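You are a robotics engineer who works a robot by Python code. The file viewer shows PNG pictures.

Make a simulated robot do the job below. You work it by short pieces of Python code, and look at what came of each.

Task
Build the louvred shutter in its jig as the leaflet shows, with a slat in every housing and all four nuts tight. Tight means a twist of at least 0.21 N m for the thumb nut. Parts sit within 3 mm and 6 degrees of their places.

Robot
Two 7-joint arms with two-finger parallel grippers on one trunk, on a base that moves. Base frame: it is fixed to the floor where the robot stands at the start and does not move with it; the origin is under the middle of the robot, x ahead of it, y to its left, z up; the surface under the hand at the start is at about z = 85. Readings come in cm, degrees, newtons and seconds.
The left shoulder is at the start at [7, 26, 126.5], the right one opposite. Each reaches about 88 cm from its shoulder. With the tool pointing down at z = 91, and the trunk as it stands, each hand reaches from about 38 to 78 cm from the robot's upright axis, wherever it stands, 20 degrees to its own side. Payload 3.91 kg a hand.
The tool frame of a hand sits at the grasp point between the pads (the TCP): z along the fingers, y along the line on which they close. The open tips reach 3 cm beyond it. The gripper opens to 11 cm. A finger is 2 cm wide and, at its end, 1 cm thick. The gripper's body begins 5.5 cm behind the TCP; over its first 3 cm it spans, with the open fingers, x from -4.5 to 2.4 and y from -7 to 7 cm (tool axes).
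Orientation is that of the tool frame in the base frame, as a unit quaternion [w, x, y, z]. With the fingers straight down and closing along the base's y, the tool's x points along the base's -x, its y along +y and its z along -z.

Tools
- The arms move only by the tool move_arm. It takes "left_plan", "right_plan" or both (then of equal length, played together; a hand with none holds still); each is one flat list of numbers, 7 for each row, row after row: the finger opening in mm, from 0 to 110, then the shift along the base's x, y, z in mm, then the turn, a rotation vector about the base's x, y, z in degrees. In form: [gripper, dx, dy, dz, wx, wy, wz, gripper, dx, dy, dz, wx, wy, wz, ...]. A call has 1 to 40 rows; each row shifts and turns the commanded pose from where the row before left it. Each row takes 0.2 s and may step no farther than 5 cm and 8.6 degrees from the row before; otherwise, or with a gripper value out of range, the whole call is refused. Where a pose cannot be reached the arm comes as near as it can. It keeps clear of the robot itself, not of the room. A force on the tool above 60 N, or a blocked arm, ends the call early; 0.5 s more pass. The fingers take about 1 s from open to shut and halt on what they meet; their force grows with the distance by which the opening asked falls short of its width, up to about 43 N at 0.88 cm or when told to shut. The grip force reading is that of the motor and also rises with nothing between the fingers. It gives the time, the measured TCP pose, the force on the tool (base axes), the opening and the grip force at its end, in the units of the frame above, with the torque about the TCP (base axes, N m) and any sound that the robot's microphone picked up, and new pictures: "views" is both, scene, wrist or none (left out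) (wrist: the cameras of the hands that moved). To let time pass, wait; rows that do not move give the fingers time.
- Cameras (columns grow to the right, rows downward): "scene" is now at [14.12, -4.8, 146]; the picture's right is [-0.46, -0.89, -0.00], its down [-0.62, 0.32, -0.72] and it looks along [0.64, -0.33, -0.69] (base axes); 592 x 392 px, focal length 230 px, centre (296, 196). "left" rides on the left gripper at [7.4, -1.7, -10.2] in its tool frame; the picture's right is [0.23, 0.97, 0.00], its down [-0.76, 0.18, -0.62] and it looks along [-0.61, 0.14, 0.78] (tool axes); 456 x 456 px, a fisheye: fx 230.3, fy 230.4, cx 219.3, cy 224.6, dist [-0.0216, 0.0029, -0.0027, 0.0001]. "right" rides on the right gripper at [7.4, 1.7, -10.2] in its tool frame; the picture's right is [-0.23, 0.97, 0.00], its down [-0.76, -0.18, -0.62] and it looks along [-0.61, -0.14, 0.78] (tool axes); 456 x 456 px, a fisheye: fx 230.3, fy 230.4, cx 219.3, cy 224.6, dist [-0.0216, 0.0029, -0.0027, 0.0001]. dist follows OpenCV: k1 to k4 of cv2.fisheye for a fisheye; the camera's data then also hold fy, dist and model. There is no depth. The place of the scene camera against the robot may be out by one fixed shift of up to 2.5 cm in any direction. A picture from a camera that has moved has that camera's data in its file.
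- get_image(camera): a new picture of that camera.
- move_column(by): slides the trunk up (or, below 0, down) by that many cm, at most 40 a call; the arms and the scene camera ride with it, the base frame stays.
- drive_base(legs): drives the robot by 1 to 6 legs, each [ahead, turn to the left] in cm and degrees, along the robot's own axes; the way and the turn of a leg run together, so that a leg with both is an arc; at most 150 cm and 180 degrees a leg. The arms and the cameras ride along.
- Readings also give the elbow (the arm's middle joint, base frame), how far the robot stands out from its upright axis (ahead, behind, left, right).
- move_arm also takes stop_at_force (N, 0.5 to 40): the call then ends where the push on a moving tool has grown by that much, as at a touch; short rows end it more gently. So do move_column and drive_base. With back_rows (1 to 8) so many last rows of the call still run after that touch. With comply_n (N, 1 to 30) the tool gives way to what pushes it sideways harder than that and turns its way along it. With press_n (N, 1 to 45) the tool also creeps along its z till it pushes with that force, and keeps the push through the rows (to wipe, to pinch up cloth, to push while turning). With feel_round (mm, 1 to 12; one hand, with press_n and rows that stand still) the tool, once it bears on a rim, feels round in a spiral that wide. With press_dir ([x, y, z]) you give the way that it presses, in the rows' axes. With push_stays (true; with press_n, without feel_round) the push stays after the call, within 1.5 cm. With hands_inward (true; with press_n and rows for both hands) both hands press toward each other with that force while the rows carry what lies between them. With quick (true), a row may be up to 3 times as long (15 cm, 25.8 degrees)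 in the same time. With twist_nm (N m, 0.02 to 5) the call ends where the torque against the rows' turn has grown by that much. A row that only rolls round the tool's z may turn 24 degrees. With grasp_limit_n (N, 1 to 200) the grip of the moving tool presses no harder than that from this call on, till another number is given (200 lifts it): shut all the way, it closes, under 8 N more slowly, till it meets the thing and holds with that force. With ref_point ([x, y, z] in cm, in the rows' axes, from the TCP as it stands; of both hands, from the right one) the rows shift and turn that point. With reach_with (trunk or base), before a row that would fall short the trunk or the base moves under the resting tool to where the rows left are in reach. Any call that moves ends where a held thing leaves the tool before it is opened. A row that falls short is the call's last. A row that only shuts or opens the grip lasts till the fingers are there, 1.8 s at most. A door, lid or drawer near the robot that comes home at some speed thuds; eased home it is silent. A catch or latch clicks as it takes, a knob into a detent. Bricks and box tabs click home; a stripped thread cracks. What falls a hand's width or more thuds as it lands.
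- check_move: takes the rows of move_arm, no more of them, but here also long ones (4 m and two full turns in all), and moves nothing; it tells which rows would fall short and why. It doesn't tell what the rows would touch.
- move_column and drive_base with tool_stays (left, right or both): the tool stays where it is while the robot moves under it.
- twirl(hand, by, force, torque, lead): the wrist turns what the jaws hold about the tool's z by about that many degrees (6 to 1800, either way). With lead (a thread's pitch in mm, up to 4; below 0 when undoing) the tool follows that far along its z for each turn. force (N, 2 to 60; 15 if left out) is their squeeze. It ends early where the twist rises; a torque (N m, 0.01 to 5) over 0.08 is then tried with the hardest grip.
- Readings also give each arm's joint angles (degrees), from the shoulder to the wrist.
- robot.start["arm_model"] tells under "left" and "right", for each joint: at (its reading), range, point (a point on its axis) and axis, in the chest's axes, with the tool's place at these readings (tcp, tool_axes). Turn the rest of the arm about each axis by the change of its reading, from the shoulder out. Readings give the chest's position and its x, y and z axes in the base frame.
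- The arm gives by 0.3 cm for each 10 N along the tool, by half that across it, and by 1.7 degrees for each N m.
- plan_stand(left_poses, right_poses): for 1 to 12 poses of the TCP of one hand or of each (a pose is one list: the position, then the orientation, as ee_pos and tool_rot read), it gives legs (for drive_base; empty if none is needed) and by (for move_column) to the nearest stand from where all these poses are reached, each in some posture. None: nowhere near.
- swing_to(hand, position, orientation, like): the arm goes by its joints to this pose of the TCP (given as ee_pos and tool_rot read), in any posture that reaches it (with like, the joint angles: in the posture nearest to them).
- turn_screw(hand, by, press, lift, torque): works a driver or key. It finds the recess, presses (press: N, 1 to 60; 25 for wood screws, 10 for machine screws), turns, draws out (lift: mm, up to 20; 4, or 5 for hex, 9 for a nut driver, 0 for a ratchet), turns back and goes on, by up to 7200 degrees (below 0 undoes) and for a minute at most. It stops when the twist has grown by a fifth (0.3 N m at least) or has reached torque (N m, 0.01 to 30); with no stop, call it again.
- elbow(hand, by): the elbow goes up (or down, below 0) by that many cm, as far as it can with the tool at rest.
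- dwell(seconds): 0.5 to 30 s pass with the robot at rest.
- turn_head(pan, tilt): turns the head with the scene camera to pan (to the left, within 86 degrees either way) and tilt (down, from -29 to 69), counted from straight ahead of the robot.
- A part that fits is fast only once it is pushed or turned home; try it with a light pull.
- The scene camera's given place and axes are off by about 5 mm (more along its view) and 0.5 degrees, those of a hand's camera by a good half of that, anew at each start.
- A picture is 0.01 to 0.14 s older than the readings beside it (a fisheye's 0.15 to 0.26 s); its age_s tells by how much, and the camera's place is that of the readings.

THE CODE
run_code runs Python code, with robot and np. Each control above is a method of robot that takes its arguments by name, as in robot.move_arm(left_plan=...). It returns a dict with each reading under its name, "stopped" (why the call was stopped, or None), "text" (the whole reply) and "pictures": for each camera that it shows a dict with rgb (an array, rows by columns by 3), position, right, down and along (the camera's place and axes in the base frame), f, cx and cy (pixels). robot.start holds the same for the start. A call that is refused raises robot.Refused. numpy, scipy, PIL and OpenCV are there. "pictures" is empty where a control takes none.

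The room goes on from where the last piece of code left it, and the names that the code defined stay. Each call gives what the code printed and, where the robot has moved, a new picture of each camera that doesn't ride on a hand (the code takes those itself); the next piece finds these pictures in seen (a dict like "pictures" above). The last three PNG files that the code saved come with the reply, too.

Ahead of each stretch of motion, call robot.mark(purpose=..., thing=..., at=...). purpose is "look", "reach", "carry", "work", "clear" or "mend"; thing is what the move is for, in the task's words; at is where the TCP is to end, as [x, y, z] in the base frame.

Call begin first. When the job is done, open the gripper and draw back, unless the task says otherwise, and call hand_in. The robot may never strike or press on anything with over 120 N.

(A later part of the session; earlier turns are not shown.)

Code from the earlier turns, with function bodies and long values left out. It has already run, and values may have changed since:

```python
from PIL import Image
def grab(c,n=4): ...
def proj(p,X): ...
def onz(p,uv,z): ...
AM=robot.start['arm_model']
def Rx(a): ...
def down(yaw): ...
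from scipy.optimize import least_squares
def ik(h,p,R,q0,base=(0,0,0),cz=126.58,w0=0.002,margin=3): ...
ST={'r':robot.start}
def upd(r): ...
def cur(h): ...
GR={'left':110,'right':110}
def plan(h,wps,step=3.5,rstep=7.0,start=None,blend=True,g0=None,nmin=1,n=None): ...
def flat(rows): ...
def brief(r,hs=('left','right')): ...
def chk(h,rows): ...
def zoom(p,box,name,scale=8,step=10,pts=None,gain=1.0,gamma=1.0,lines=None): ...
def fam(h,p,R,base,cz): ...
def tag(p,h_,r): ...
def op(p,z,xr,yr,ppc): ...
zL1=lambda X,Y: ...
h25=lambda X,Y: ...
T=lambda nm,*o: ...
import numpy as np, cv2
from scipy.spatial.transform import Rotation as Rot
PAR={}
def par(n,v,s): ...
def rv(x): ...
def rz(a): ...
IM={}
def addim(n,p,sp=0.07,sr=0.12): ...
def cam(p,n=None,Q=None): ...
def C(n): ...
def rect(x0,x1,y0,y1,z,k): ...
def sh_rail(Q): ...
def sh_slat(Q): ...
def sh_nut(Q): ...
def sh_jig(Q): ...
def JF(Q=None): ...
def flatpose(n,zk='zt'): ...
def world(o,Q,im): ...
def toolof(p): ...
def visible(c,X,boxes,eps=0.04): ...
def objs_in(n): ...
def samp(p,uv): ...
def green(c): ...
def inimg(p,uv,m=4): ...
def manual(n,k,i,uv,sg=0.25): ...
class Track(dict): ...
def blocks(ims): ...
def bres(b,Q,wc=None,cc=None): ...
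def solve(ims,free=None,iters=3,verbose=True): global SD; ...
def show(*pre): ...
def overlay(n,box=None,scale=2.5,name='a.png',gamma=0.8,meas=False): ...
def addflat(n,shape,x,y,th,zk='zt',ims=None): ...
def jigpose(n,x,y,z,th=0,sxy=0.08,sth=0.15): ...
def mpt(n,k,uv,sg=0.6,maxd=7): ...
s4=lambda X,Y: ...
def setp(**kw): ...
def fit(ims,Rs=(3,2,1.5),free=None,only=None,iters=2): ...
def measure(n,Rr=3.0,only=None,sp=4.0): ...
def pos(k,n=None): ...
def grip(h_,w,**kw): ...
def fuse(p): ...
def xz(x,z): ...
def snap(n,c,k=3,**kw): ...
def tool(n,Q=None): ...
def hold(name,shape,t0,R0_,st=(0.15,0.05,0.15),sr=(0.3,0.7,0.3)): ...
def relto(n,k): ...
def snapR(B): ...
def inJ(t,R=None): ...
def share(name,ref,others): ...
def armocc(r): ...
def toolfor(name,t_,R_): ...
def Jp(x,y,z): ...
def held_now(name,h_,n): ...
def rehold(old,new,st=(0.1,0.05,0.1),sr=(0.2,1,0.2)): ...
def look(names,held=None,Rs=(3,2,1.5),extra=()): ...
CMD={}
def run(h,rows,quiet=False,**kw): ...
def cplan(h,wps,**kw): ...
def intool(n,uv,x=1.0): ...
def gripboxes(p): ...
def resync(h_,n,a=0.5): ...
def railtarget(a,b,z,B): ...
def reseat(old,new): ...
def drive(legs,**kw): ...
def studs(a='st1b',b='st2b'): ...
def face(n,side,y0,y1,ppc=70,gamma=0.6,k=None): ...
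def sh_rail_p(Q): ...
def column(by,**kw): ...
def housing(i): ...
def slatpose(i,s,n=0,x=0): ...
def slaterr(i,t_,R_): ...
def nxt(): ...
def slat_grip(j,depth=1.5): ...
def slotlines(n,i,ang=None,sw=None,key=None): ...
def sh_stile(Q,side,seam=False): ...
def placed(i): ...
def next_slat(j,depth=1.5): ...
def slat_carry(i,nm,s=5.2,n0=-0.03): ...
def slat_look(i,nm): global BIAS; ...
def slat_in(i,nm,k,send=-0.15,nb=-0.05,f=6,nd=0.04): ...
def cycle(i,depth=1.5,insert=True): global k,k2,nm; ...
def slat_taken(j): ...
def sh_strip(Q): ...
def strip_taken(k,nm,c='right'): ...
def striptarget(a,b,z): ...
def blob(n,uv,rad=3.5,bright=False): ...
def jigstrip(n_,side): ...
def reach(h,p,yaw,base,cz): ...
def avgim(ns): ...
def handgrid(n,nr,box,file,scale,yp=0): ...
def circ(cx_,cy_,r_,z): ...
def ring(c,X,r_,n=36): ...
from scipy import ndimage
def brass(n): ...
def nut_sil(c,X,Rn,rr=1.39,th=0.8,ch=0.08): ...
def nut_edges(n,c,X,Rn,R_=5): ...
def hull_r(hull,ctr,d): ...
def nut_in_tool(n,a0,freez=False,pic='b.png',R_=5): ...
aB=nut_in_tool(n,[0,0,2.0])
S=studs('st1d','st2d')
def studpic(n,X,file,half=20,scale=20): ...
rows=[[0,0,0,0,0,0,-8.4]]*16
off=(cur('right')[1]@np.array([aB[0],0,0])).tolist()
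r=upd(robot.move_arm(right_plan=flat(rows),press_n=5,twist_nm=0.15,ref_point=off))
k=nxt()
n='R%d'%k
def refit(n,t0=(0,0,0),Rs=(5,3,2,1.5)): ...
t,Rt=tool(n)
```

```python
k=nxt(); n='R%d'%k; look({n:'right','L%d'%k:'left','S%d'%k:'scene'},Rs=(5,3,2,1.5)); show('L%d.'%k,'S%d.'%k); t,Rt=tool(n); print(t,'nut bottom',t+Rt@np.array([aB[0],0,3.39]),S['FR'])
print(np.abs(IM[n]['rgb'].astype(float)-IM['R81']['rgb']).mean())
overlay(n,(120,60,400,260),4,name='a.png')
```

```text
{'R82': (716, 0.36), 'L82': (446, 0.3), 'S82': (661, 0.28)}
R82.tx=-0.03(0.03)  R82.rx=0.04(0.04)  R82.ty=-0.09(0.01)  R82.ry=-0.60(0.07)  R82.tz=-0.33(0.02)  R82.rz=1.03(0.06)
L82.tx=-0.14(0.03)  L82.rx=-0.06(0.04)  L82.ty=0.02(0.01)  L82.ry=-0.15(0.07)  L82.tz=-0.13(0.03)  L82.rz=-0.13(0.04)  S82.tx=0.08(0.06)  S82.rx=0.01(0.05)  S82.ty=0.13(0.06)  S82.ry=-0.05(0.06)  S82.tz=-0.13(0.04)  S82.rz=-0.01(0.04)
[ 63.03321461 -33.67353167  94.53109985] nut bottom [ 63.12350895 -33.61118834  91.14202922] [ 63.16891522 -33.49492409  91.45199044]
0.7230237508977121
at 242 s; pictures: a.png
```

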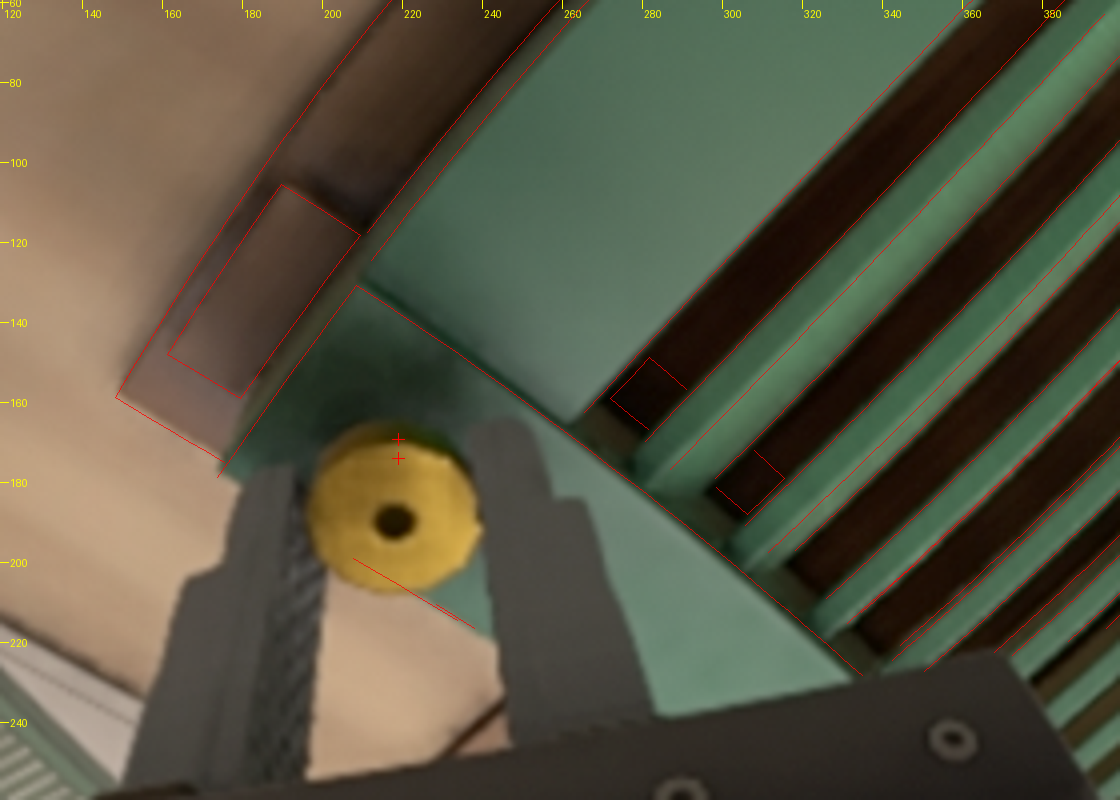

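```python
sh=cur('right')[1]@np.array([aB[0],0,0])*10
rows=[[35,0,0,0,0,0,0],[35,sh[0],sh[1],1.0,0,0,8]]+[[35,0,0,0,0,0,23]]*7+[[35,0,0,0,0,0,11]]
r=upd(robot.move_arm(right_plan=flat(rows))); brief(r,('right',))
k=nxt(); n='R%d'%k; look({n:'right'},Rs=(5,3,2,1.5)); t,Rt=tool(n); print(t,'stud in tool',Rt.T@(S['FR']-t))
a_=nut_in_tool(n,[0,0,2.0]); overlay(n,None,2,name='a.png')
```

```text
right p [63.09, -33.51, 94.66] x [ 0.697  0.717 -0.001] z [ 0.001 -0.002 -1.   ] F [-0.3, 0.0, 0.4] T [-0.03, 0.0, -0.03] w 3.53 gf 0.0 q [94.5, 32.3, -114.0, 136.1, -72.2, -12.6, -32.6] el [68.36, -55.1, 128.81]
t 244.4 ["right joints allow a turn about the tool's z of: [200.0, -140.0]"]
{'R83': (744, 0.36)}
R83.tx=0.18(0.02)  R83.rx=-0.29(0.06)  R83.ty=0.04(0.02)  R83.ry=0.04(0.05)  R83.tz=0.03(0.02)  R83.rz=-0.72(0.04)
[ 63.25410726 -33.47226783  94.72462558] stud in tool [-0.05815827 -0.06253279  3.27270821]
nut top in tool [0. 0. 2.] r 1.38 th 0.9 n 0 rms nan
at 244 s; pictures: scene, b.png, a.png
```

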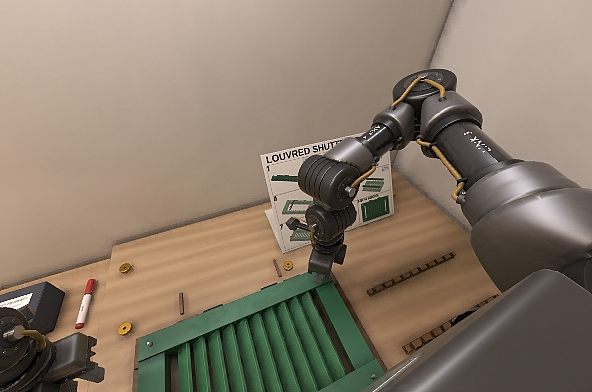

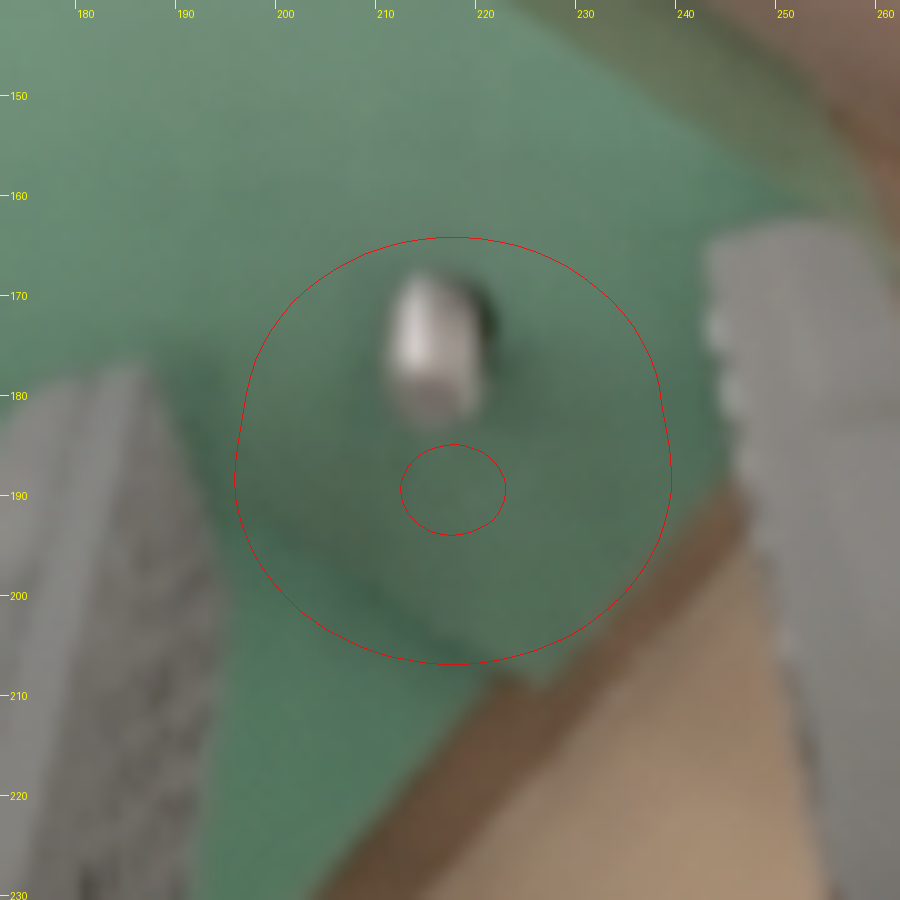

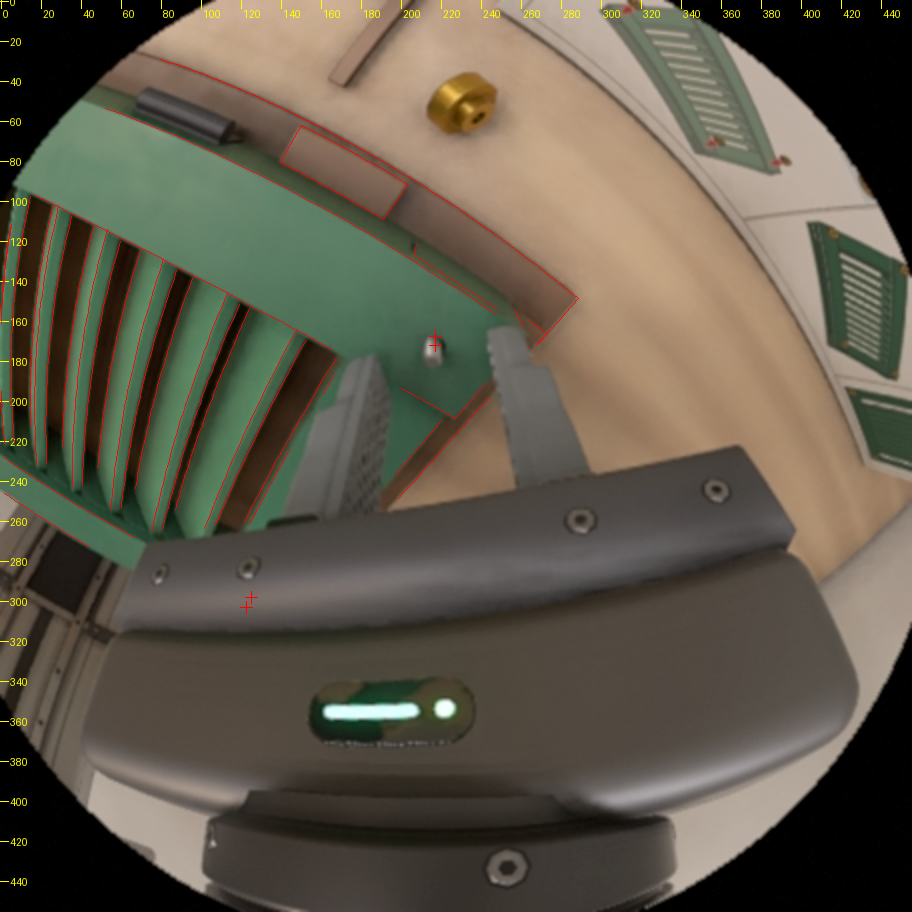

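```python
p=grab('right',12); IM['R83']['rgb']=p['rgb']
c=C('R83'); X=S['FR']
W=Image.new('RGB',(1400,700))
u,v=216,176
W.paste(zoom(IM['R83'],(u-14,v-14,u+14,v+14),None,25,step=5),(0,0))
W.paste(zoom(IM['R83'],(u-14,v-14,u+14,v+14),None,25,step=5,lines=[ring(c,X,0.2),ring(c,X-[0,0,0.1],0.3),ring(c,[X[0],X[1],PAR['zj']+4.2],0.3)]),(700,0)); W.save('a.png')
zoom(IM['R83'],(205,27,255,77),'b.png',18,step=5)
print(onz(c,(239.5,58.5),86.34),onz(c,(230,50),85.4))
zoom(IM['R83'],(300,0,456,250),'c.png',5)
```

```text
[ 71.15942661 -30.56606547  86.34      ] [ 71.46470591 -29.5750933   85.4       ]
at 244 s; pictures: a.png, b.png, c.png
```

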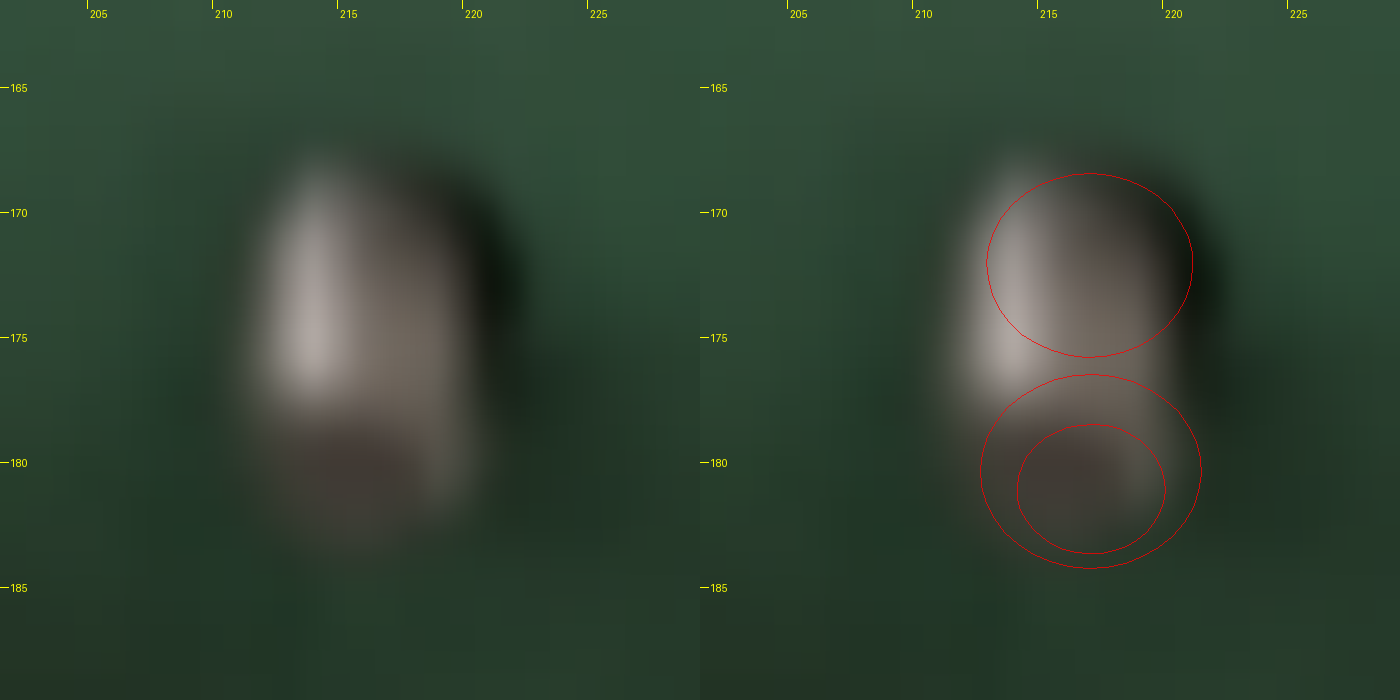

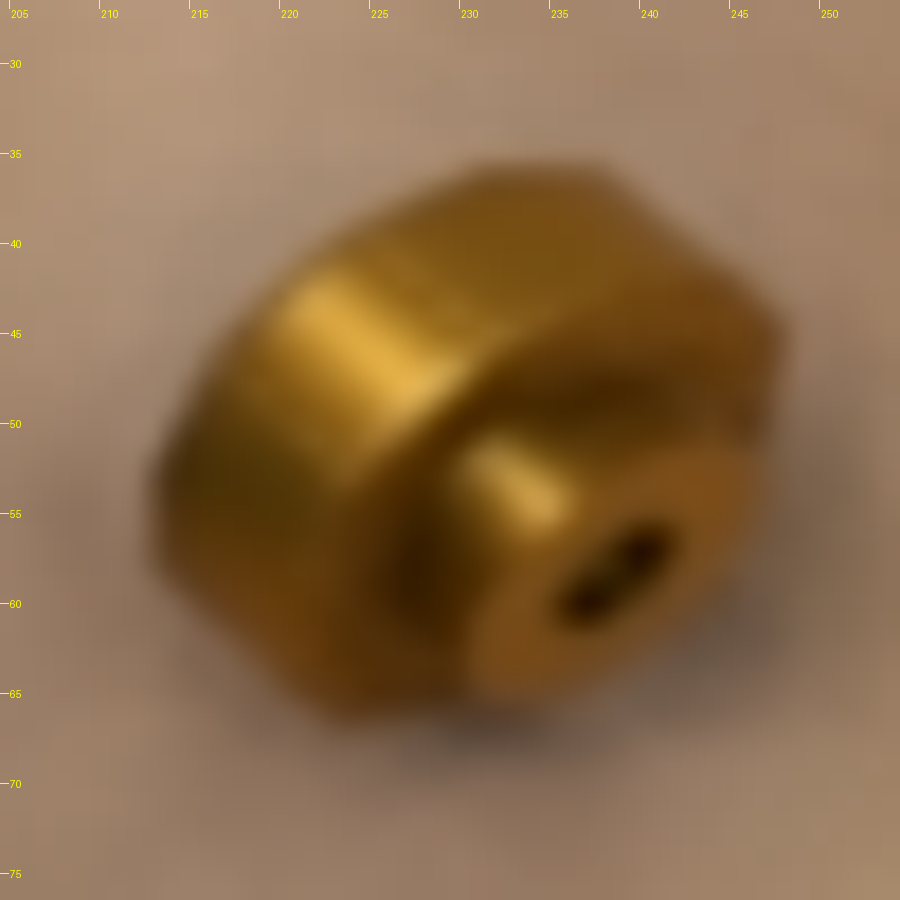

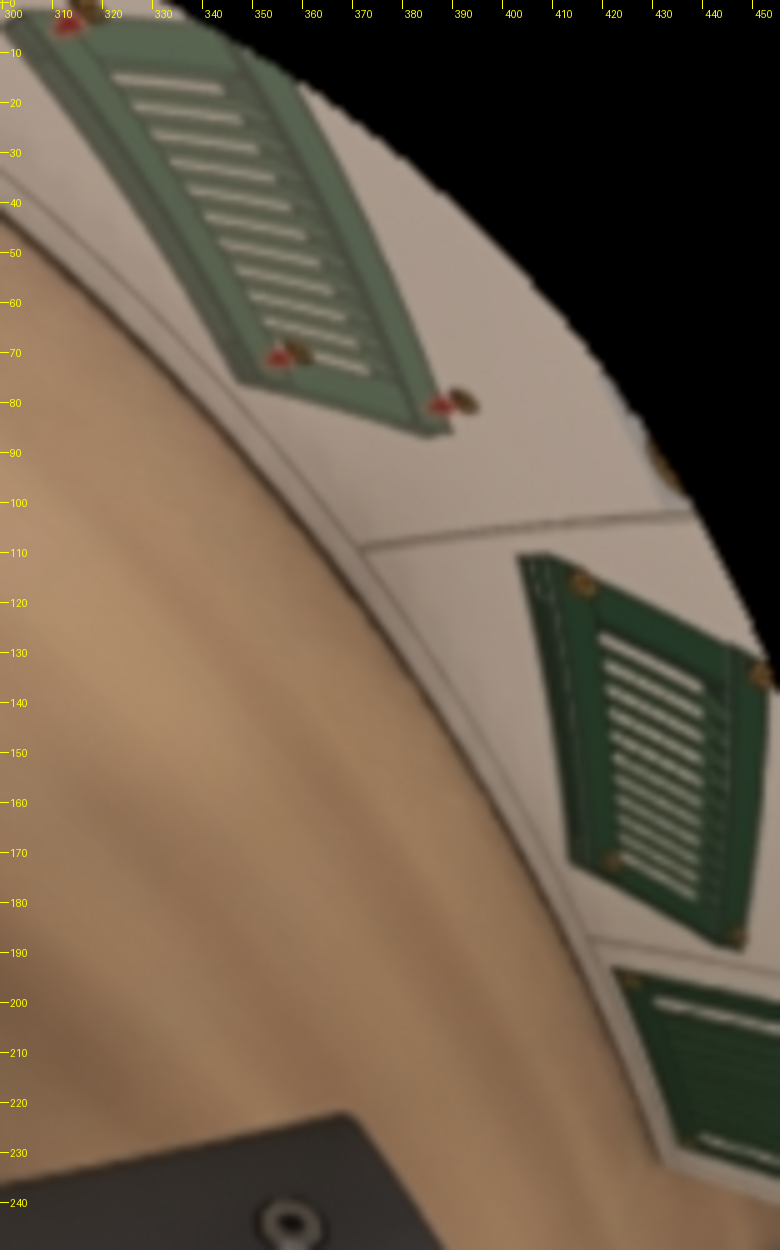

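```python
import datetime; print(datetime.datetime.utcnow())
import cv2
def nut_pts(X,ax,rr=1.39,th=0.9,rh=0.82,H=1.4):
    "X: middle of the head's top; ax: toward the hub"
    ax=ax/np.linalg.norm(ax); u=np.cross(ax,[0,0,1.]) if abs(ax[2])<0.9 else np.cross(ax,[1.,0,0]); u/=np.linalg.norm(u); v=np.cross(ax,u)
    a=np.radians(np.arange(15,375+1,30)); c12=np.cos(a)[:,None]*u+np.sin(a)[:,None]*v
    a=np.radians(np.arange(0,361,10)); cc=np.cos(a)[:,None]*u+np.sin(a)[:,None]*v
    return [X+c12*rr,X+c12*rr+ax*th,X+cc*rh+ax*H,X+cc*0.31+ax*H]
c=C('R83'); B=brass('R83'); 
m=(B>0.42); m[:30]=0; m[72:]=0; m[:,:208]=0; m[:,253:]=0
from skimage import measure as _m
```

```text
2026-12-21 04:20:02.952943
Traceback (most recent call last):
  File "code103", line 12, in <module>
    from skimage import measure as _m
ModuleNotFoundError: No module named 'skimage'
at 244 s; pictures: none, as the robot has not moved
```

```python
def lying(x):
    ax=np.array([np.cos(np.radians(x[2])),np.sin(np.radians(x[2])),0]); return np.array([x[0],x[1],PAR['zt']+1.345]),ax
def hull_of(c,P):
    uv=proj(c,np.vstack(P)); return uv.mean(0),cv2.convexHull(uv.astype(np.float32))[:,0,:].astype(float)
def edge_pts(n,ctr,hull,R_=5,dmin=0.12):
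    B=brass(n); out=[]
    for a in np.radians(np.arange(0,360,6)):
        d=np.array([np.cos(a),np.sin(a)]); r0=hull_r(hull,ctr,d); s=np.arange(r0-R_,r0+R_,0.1); pts=ctr+s[:,None]*d
        I=ndimage.map_coordinates(B,[pts[:,1],pts[:,0]],order=1); hi=np.median(I[:15]); lo=np.median(I[-15:])
        if hi-lo<dmin: continue
        out.append(pts[np.argmax(I<(hi+lo)/2)])
    return np.array(out)
def fit_lying(n,x0,hole=None,pic='a.png',half=25):
    c=C(n); x=np.array(x0,float)
    for it in range(4):
        ctr,hull=hull_of(c,nut_pts(*lying(x))); E=edge_pts(n,ctr,hull)
        def f(x):
            X,ax=lying(x); ctr,hull=hull_of(c,nut_pts(X,ax)); res=[np.linalg.norm(e-ctr)-hull_r(hull,ctr,(e-ctr)/np.linalg.norm(e-ctr)) for e in E]
            return np.r_[res,(3*(proj(c,X+1.4*ax)-hole) if hole is not None else [])]
        st=np.array([0.01,0.01,0.3]); s=least_squares(f,x,loss='soft_l1',f_scale=0.5,jac=lambda x:np.stack([(f(x+e)-f(x-e))/(2*e.sum()) for e in np.diag(st)],1)); x=s.x
    print(np.round(x,2),'rms',np.std(f(x)).round(2),len(E))
    u,v=np.round(ctr).astype(int); zoom(IM[n],(u-half,v-half,u+half,v+half),pic,900/2/half,gamma=0.8,pts=E,lines=[[tuple(p) for p in proj(c,P)] for P in nut_pts(*lying(x))]); return x
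xl=fit_lying('R83',[71.5,-29.2,-105],hole=np.array([238.6,58.4]))
cR=C('R83'); print('stick',onz(cR,(168,40),85.4),onz(cR,(195,3),85.4),'leaflet',onz(C('R78'),(135,40),85.0),onz(C('R78'),(112,8),87),'block',onz(cR,(203,92),86.85),onz(cR,(148,62),86.85))
overlay('R78',(60,0,300,160),4,name='b.png')
```

```text
[  71.37  -29.34 -103.24] rms 1.59 50
stick [ 69.83759681 -24.77302342  85.4       ] [ 73.83096675 -24.86435269  85.4       ] leaflet [ 76.21745161 -28.20422365  85.        ] [ 80.33635096 -27.53410227  87.        ] block [ 67.31246547 -29.67570026  86.85      ] [ 67.54879287 -24.62152083  86.85      ]
at 244 s; pictures: a.png, b.png
```

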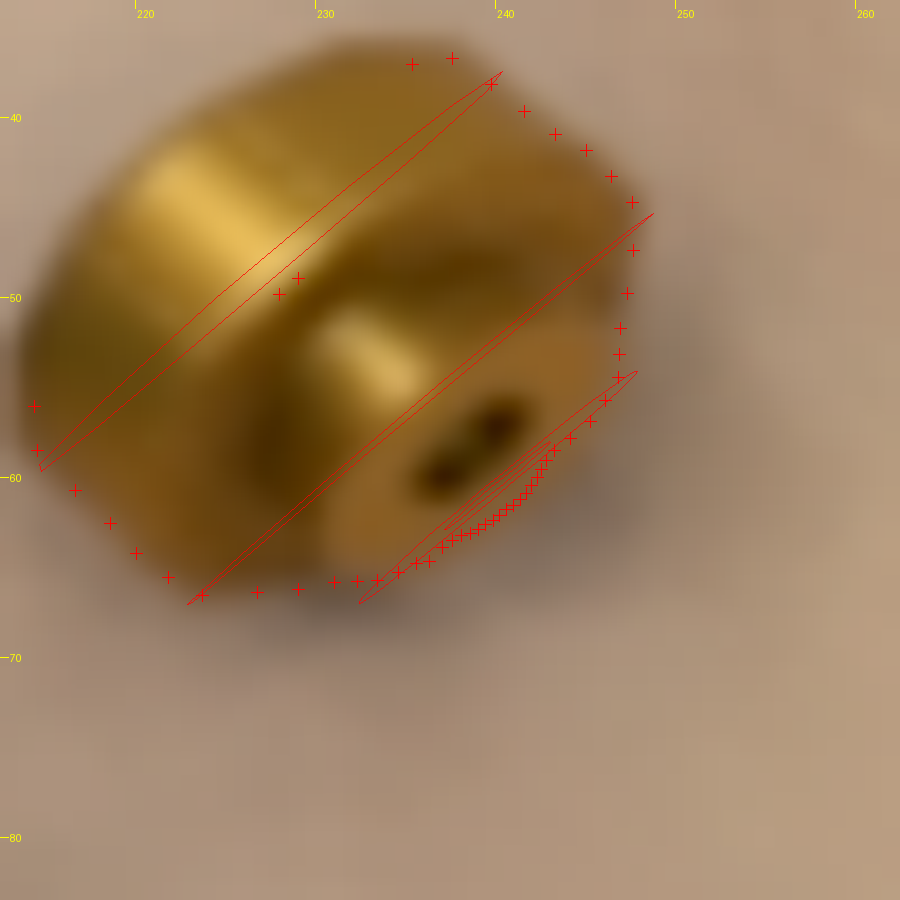

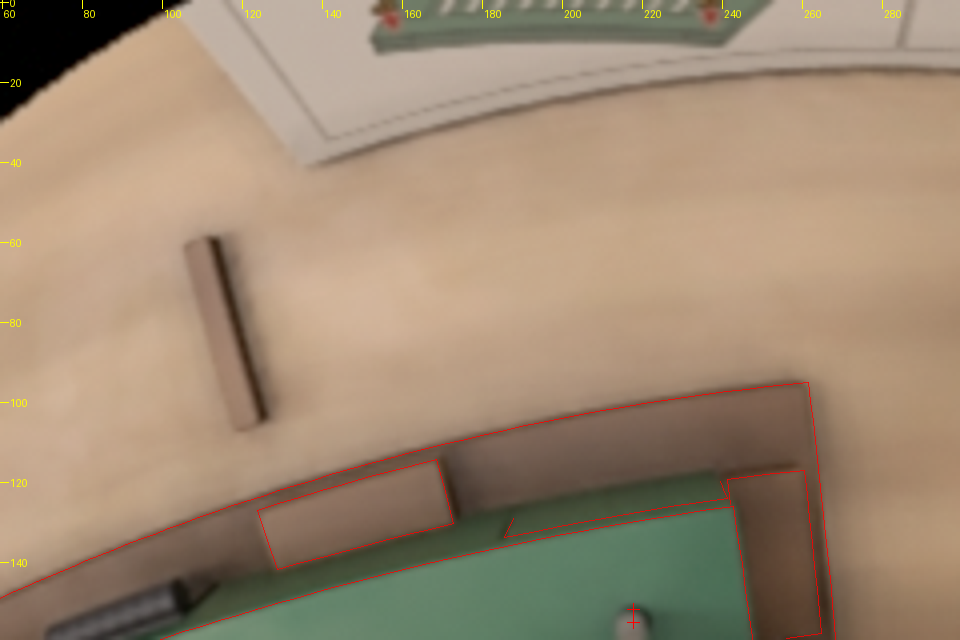

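```python
r=upd(robot.dwell(seconds=1.5)); print(r['text'])
k=nxt(); n='R%d'%k; nS='S%d'%k; look({n:'right',nS:'scene'},Rs=(5,3,2,1.5))
zoom(IM[n],(0,0,456,456),'a.png',2,step=20)
zoom(IM[nS],(260,240,320,300),'b.png',14,step=5)
zoom(IM[n],(195,17,275,97),'c.png',11,step=5)
```

```text
clock: 245.9
left_ee_pos: [61.95, 15.2, 96.91]
left_tool_rot: [0.0, 1.0, 0.019, -0.002]
left_contact_force: [-0.4, -0.4, -0.5]
left_mean force: [0.07, 0.02, -0.1]
left_wrist_torque: [0.01, 0.04, 0.06]
left_gripper_width: 3.0
left_finger_force: 0.0
left_joint angles: [103.7, 39.0, -122.0, 137.2, -66.1, -9.0, 3.4]
left_elbow: [62.28, 36.51, 133.52]
right_ee_pos: [63.08, -33.51, 94.66]
right_tool_rot: [0.001, 0.923, 0.386, -0.001]
right_contact_force: [0.5, -0.8, 0.3]
right_mean force: [0.16, 0.08, 0.01]
right_wrist_torque: [-0.04, -0.01, 0.0]
right_gripper_width: 3.53
right_finger_force: 0.2
right_joint angles: [94.5, 32.3, -114.0, 136.2, -72.1, -12.6, -32.4]
right_elbow: [68.18, -55.09, 128.93]
trunk travel left (down, up): [-78.4, 15.6]
robot x, y, heading: [26.18, -12.36, 2.2]
stands out: [47.3, 28.4, 55.6, 51.4]
chest position: [26.17, -12.6, 127.59]
chest axes: [[0.9994, 0.0341, -0.0002], [-0.0341, 0.9994, 0.0], [0.0002, 0.0, 1.0]]
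head pan, tilt: [-27.6, 44.0]
{'R84': (751, 0.37), 'S84': (651, 0.3)}
R84.tx=0.05(0.02)  R84.rx=-0.24(0.06)  R84.ty=0.08(0.03)  R84.ry=-0.05(0.05)  R84.tz=0.02(0.02)  R84.rz=-0.02(0.04)
at 246 s; pictures: scene, a.png, b.png, c.png
```

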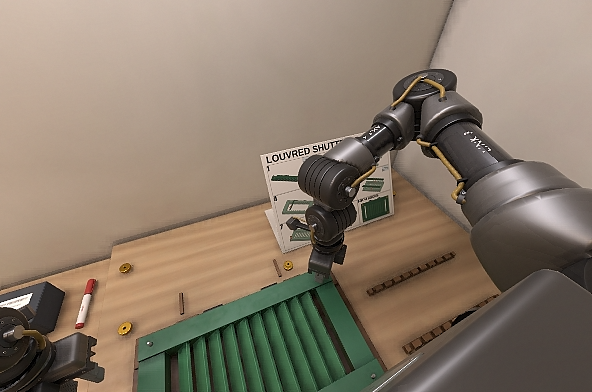

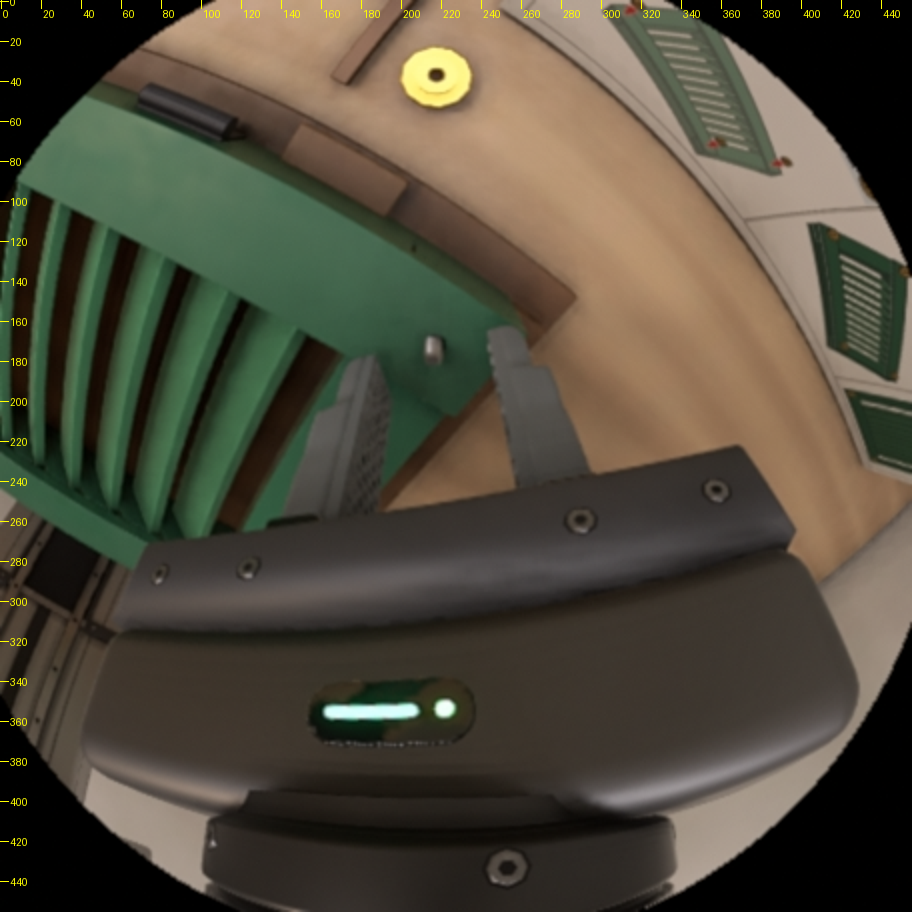

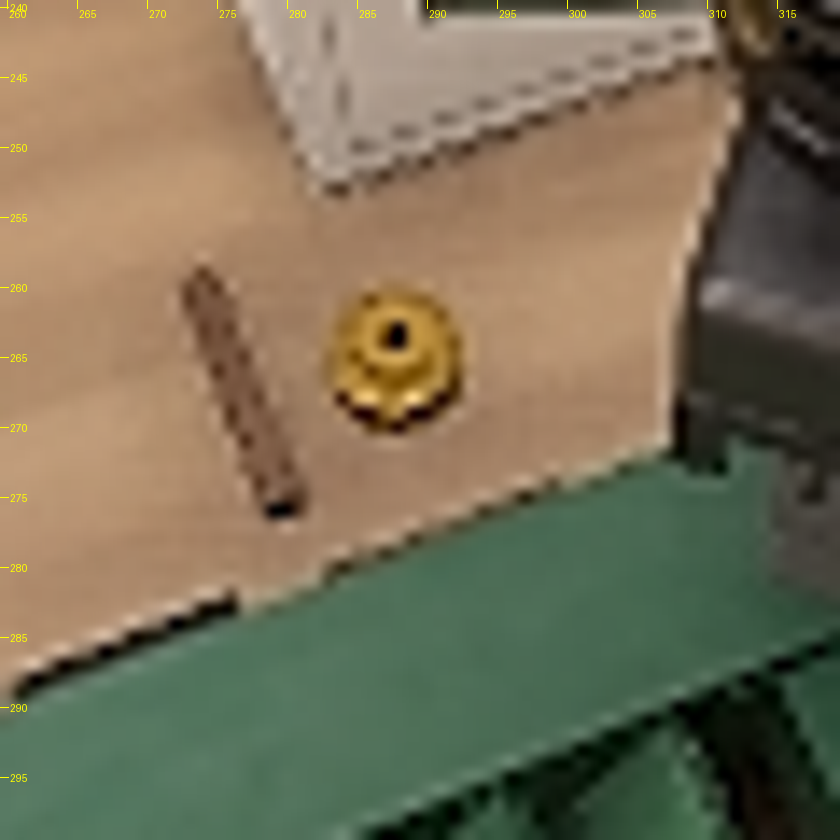

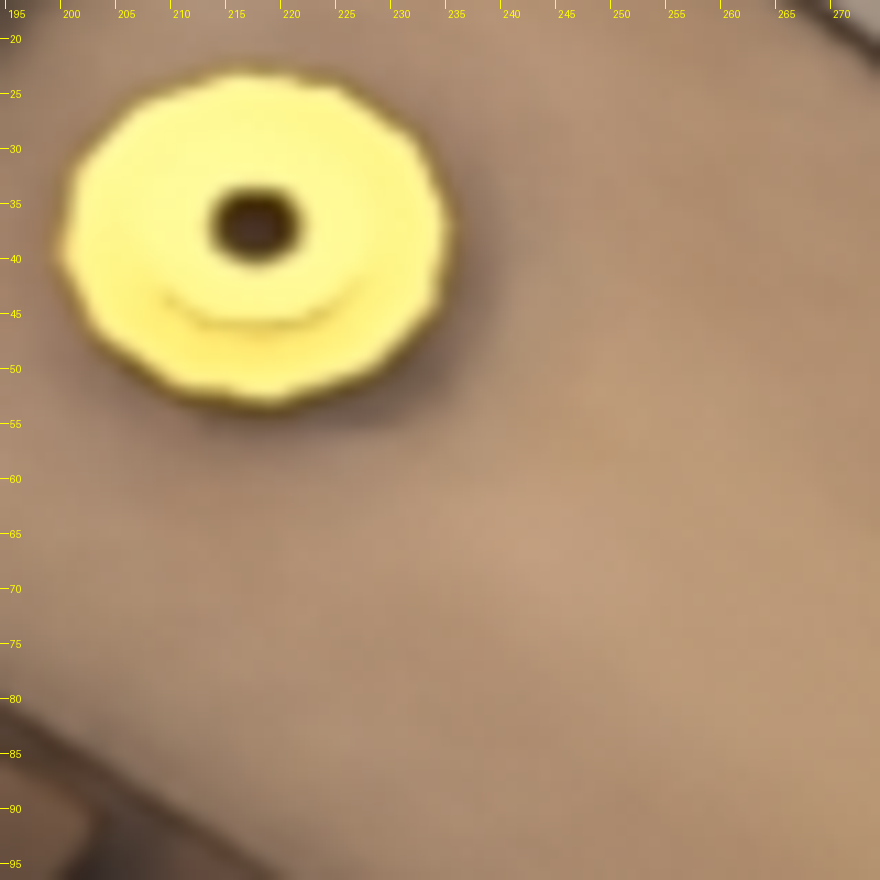

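```python
XF=onz(C(n),(217.8,37.1),PAR['zt']+1.4); print('fallen nut',XF, onz(C(nS),(287.7,263.4),PAR['zt']+1.4))
base=[26.18,-12.45,2.1]; cz=127.4
rng=np.random.default_rng(0)
def allik(h,p,R,base,cz,N_=30,margin=3):
    rg=np.array(AM[h]['range'],float); sols=[]
    for i in range(N_):
        q0=rng.uniform(rg[:,0],rg[:,1]); q,e,el=ik(h,p,R,q0,base,cz,w0=0.0005,margin=margin)
        if e<0.1: sols.append((q,el))
    return sols
for nm,h,p in (('L fallen','left',[XF[0],XF[1],88.1]),('L FR','left',[63.2,-33.5,94]),('R nA','right',[73.2,13.4,88.3])):
    print(nm,reach(h,p,150 if h=='left' else 200,base,cz)); s=allik(h,p,down(150 if h=='left' else 200),base,cz,16)
    for q,el in s[:6]: print('    ',np.round(q),np.round(el))
def frame(z,x):
    z=np.array(z,float); z/=np.linalg.norm(z); x=np.array(x,float); x-=z*(x@z); x/=np.linalg.norm(x); return np.stack([x,np.cross(z,x),z],1)
def follow(h,wps,q=None,start=None,cz_=None,base_=None,**kw):
    q=np.array(ST['r'][h+'_joint angles'] if q is None else q,float); p,R=start or cur(h); worst=0
    for w in wps:
        rows=plan(h,[(w[0],w[1],0)],start=(p,R),g0=0,step=5,rstep=12)
        for row in rows:
            p=p+row[1:4]/10; R=rv(row[4:7])@R; q,e,el=ik(h,p,R,q,base_ or base,cz_ or cz); worst=max(worst,e)
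        print('   ',np.round(p,1),np.round(R[:,2],2),'q',np.round(q),'el',np.round(el),'err',round(worst,2)); worst=0
    return q
print('handover')
for H in ([66,-12,105],[72,-10,102]):
    follow('right',[(np.array([72,-28,95]),down(180)),(np.array(H)+[0,-2.5,0],frame([0,1,0],[0,0,1]))])
    follow('left',[(np.array(H)+[0,2.5,0],frame([0,-1,0],[1,0,0]))])
print('two-step')
for P_ in ([77,-10,87.5],[63,-60,87.5]):
    s45=np.sqrt(.5)
    follow('right',[(np.array(P_)+[0,0,5],down(267)),(np.array(P_),frame([0,-1,-1],[0,1,-1])),(np.array(P_),frame([0,1,-1],[0,1,1]))])
```

```text
fallen nut [ 71.70944057 -28.18494489  86.34858795] [ 71.78516275 -28.14719166  86.34858795]
L fallen ([71.0, -20.0, -89.0, 60.0, -80.0, -19.0, -45.0], np.float64(2.91), [65.0, -1.0, 116.0])
L FR ([77.0, -20.0, -90.0, 81.0, -79.0, -13.0, -24.0], np.float64(5.77), [66.0, -1.0, 119.0])
R nA ([70.0, -20.0, -86.0, 57.0, -71.0, -21.0, -38.0], np.float64(7.21), [66.0, -21.0, 116.0])
handover
    [ 72. -28.  95.] [ 0.  0. -1.] q [  94.   25. -110.  115.  -72.   -4.    1.] el [ 70. -50. 129.] err 0.0
    [ 66.  -14.5 105. ] [-0.  1.  0.] q [  54.   47.  -89.  122.    1.   13. -125.] el [ 58. -63. 111.] err 0.0
    [ 66.   -9.5 105. ] [ 0. -1.  0.] q [  63.   43. -101.  119.    7.   16.  -32.] el [ 58.  38. 113.] err 0.0
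    [ 72. -28.  95.] [ 0.  0. -1.] q [  94.   25. -110.  115.  -72.   -4.    1.] el [ 70. -50. 129.] err 0.0
    [ 72.  -12.5 102. ] [-0.  1.  0.] q [  58.   40.  -94.  107.    4.   21. -122.] el [ 61. -59. 111.] err 0.0
    [ 72.   -7.5 102. ] [ 0. -1.  0.] q [ 63.  41. -99. 105.   6.  28. -30.] el [ 58.  37. 113.] err 0.0
two-step
    [ 77.  -10.   92.5] [-0.  0. -1.] q [  93.   -4. -115.   81.  -66.    7.  -88.] el [ 71. -31. 128.] err 0.0
    [ 77.  -10.   87.5] [-0.   -0.71 -0.71] q [  88.  -20. -127.   65.  -81.    9.  -94.] el [ 68. -22. 124.] err 7.99
    [ 77.  -10.   87.5] [ 0.    0.71 -0.71] q [  71.   23. -103.   91.  -29.    2. -117.] el [ 68. -49. 115.] err 6.31
    [ 63.  -60.   92.5] [-0.  0. -1.] q [  98.   78. -119.  119.  -70.   -9. -135.] el [ 46. -74. 127.] err 0.0
    [ 63.  -60.   87.5] [-0.   -0.71 -0.71] q [  90.   38. -144.  115.  -81.  -27.  -92.] el [ 66. -59. 125.] err 2.36
    [ 63.  -60.   87.5] [ 0.    0.71 -0.71] q [  90.   79. -136.   90.  -31.   44. -162.] el [ 45. -74. 125.] err 0.64
at 246 s; pictures: none, as the robot has not moved
```

```python
CMD['right']=[tool(n)[0].copy(),down(225.6)]; GR['right']=35
p0=CMD['right'][0]; Rg=down(268); pg=np.array([XF[0],XF[1],PAR['zt']+3.0+0.17])
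rows=cplan('right',[(p0+[1.5,1,1.5],down(232),38),(pg+[-0.5,-0.3,7.3],down(264),38),(pg+[0,0,4],Rg,38),(pg,Rg,38)],step=2.2)
print(len(rows)); chk('right',rows)
robot.mark(purpose='mend',thing='thumb nut',at=pg.tolist())
r=run('right',np.vstack([rows,[[38,0,0,0,0,0,0]]]))
k=nxt(); n='R%d'%k; look({n:'right'}); t,Rt=tool(n); print(t,Rt.T@(XF-t))
c=C(n); zoom(IM[n],(167,135,267,235),'a.png',9,gamma=0.7,lines=[[tuple(p) for p in proj(c,P)] for P in nut_pts(XF-[0,0,1.4],np.array([0,0,1.]))])
```

```text
10
check: every row is in reach
right p [71.61, -28.33, 88.09] x [ 0.037  0.999 -0.003] z [-0.    -0.003 -1.   ] F [-0.9, 0.4, 0.3] T [0.03, 0.01, 0.01] w 3.82 gf 0.0 q [87.9, 22.9, -116.2, 109.1, -65.0, -10.4, -91.6] el [70.61, -49.43, 125.08]
t 248.3 ["right joints allow a turn about the tool's z of: [260.0, -80.0]"]
   meas-cmd [-0.1  -0.15 -0.03] [-0.16  0.   -0.11]
{'R85': (190, 0.31)}
R85.tx=0.15(0.02)  R85.rx=0.04(0.09)  R85.ty=0.18(0.03)  R85.ry=0.13(0.06)  R85.tz=0.14(0.03)  R85.rz=0.02(0.07)
[ 71.75564056 -28.12014725  88.21920907] [-0.06437602 -0.03901149  1.8707994 ]
at 248 s; pictures: scene, a.png
```

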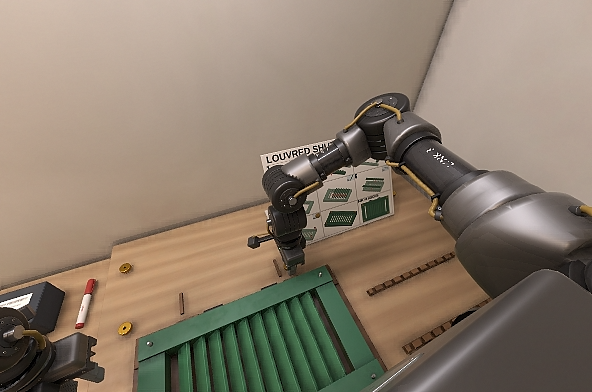

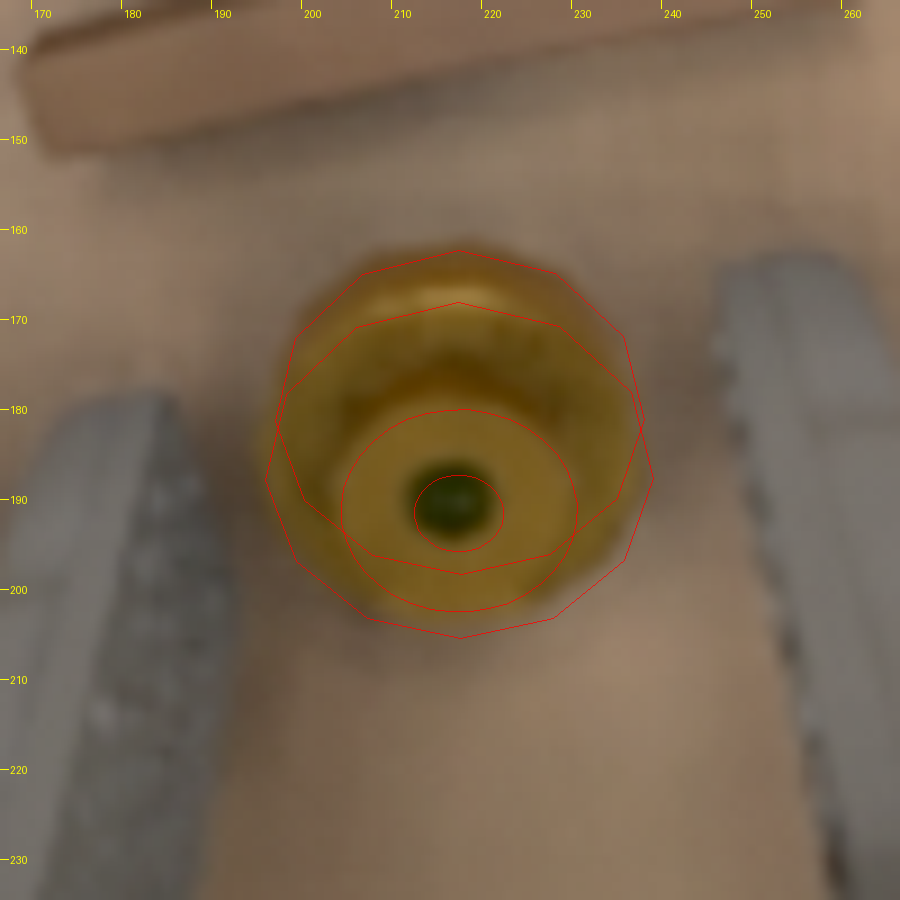

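```python
def run2(rl,rr,**kw):
    rl=np.asarray(rl,float); rr=np.asarray(rr,float); assert len(rl)==len(rr)<=40
    r=upd(robot.move_arm(left_plan=flat(rl),right_plan=flat(rr),**kw))
    for h,rows in (('left',rl),('right',rr)):
        if not r['stopped']:
            p,R=CMD[h]
            for row in rows: p=p+row[1:4]/10; R=rv(row[4:7])@R
            CMD[h]=[p,R]; GR[h]=float(rows[-1][0])
    brief(r)
    for h in ('left','right'): print('   meas-cmd',h,np.round(cur(h)[0]-CMD[h][0],2),np.round(np.degrees(Rot.from_matrix(cur(h)[1]@CMD[h][1].T).as_rotvec()),2))
    return r
def still(h,g=None,n=1): return [[GR[h] if g is None else g,0,0,0,0,0,0]]*n
r=grip('right',0)
assert 2.4<r['right_gripper_width']<2.9
H=np.array([71,-10,100.])   # the nut's flat top
RR=frame([0,1,0],[0,0,1]); RL=frame([0,-1,0],[1,0,0])
pR=H-[0,3.2,0]; pL=H+[0,2.0+2.5,0]
p0,R0=CMD['right']; pl0,Rl0=CMD['left']
wr=[(p0+[0,0,4.5],R0,0),(np.array([71.3,-24,97]),Rx(20)@R0,0),(pR,RR,0)]
wl=[(np.array([67,11,100]),Rx(-15)@Rl0,38),(pL+[0,2,0],Rx(5)@RL,38),(pL,RL,38)]
rr=cplan('right',wr,n=18); rl=cplan('left',wl,n=18)
print(np.abs(rr[:,1:]).max(0),np.abs(rl[:,1:]).max(0))
c_=robot.check_move(left_plan=flat(rl),right_plan=flat(rr)); print(c_['text'])
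assert 'every row is in reach' in c_['text']
robot.mark(purpose='mend',thing='thumb nut',at=pR.tolist())
r=run2(np.vstack([rl,still('left',38,2)]),np.vstack([rr,still('right',0,2)]))
k=nxt(); nR,nL='R%d'%k,'L%d'%k; snap(nR,'right'); snap(nL,'left')
zoom(IM[nR],(100,60,340,300),'a.png',4,gamma=0.7); zoom(IM[nL],(100,60,340,300),'b.png',4,gamma=0.7)
```

```text
right p [71.6, -28.33, 88.1] x [ 0.037  0.999 -0.003] z [-0.    -0.003 -1.   ] F [0.2, 0.0, 0.2] T [-0.03, 0.0, 0.01] w 2.53 gf 43.1 q [87.9, 22.9, -116.2, 109.1, -65.0, -10.4, -91.6] el [70.61, -49.43, 125.08]
t 248.9 ["right joints allow a turn about the tool's z of: [260.0, -80.0]"]
   meas-cmd [-0.11 -0.15 -0.02] [-0.16  0.   -0.11]
[ 1.19249471 12.18864231 25.86795655  5.82499538  0.14514072  0.10162862] [17.86362186 15.1165897  10.93938201  5.29517686  0.10488806  0.08801153]
every row is in reach
left p [71.0, -5.51, 100.06] x [ 1.    -0.004 -0.004] z [-0.004 -1.     0.001] F [-0.9, 0.2, -0.6] T [-0.01, -0.01, 0.0] w 3.78 gf 0.0 q [60.8, 43.3, -100.0, 104.4, 6.8, 31.0, -32.6] el [57.17, 38.52, 112.36]
right p [71.19, -13.37, 100.07] x [0.001 0.003 1.   ] z [ 0.003  1.    -0.003] F [0.4, -0.2, -0.1] T [0.01, 0.01, 0.02] w 2.53 gf 42.5 q [54.8, 40.7, -92.4, 106.8, 3.1, 22.2, -125.4] el [59.87, -59.7, 109.68]
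t 253.1 ["left joints allow a turn about the tool's z of: [150.0, -220.0]", "right joints allow a turn about the tool's z of: [310.0, -50.0]"]
   meas-cmd left [ 0.   -0.01  0.06] [-0.08  0.24 -0.24]
   meas-cmd right [ 0.19 -0.17  0.07] [-0.17  0.06 -0.17]
at 253 s; pictures: scene, a.png, b.png
```

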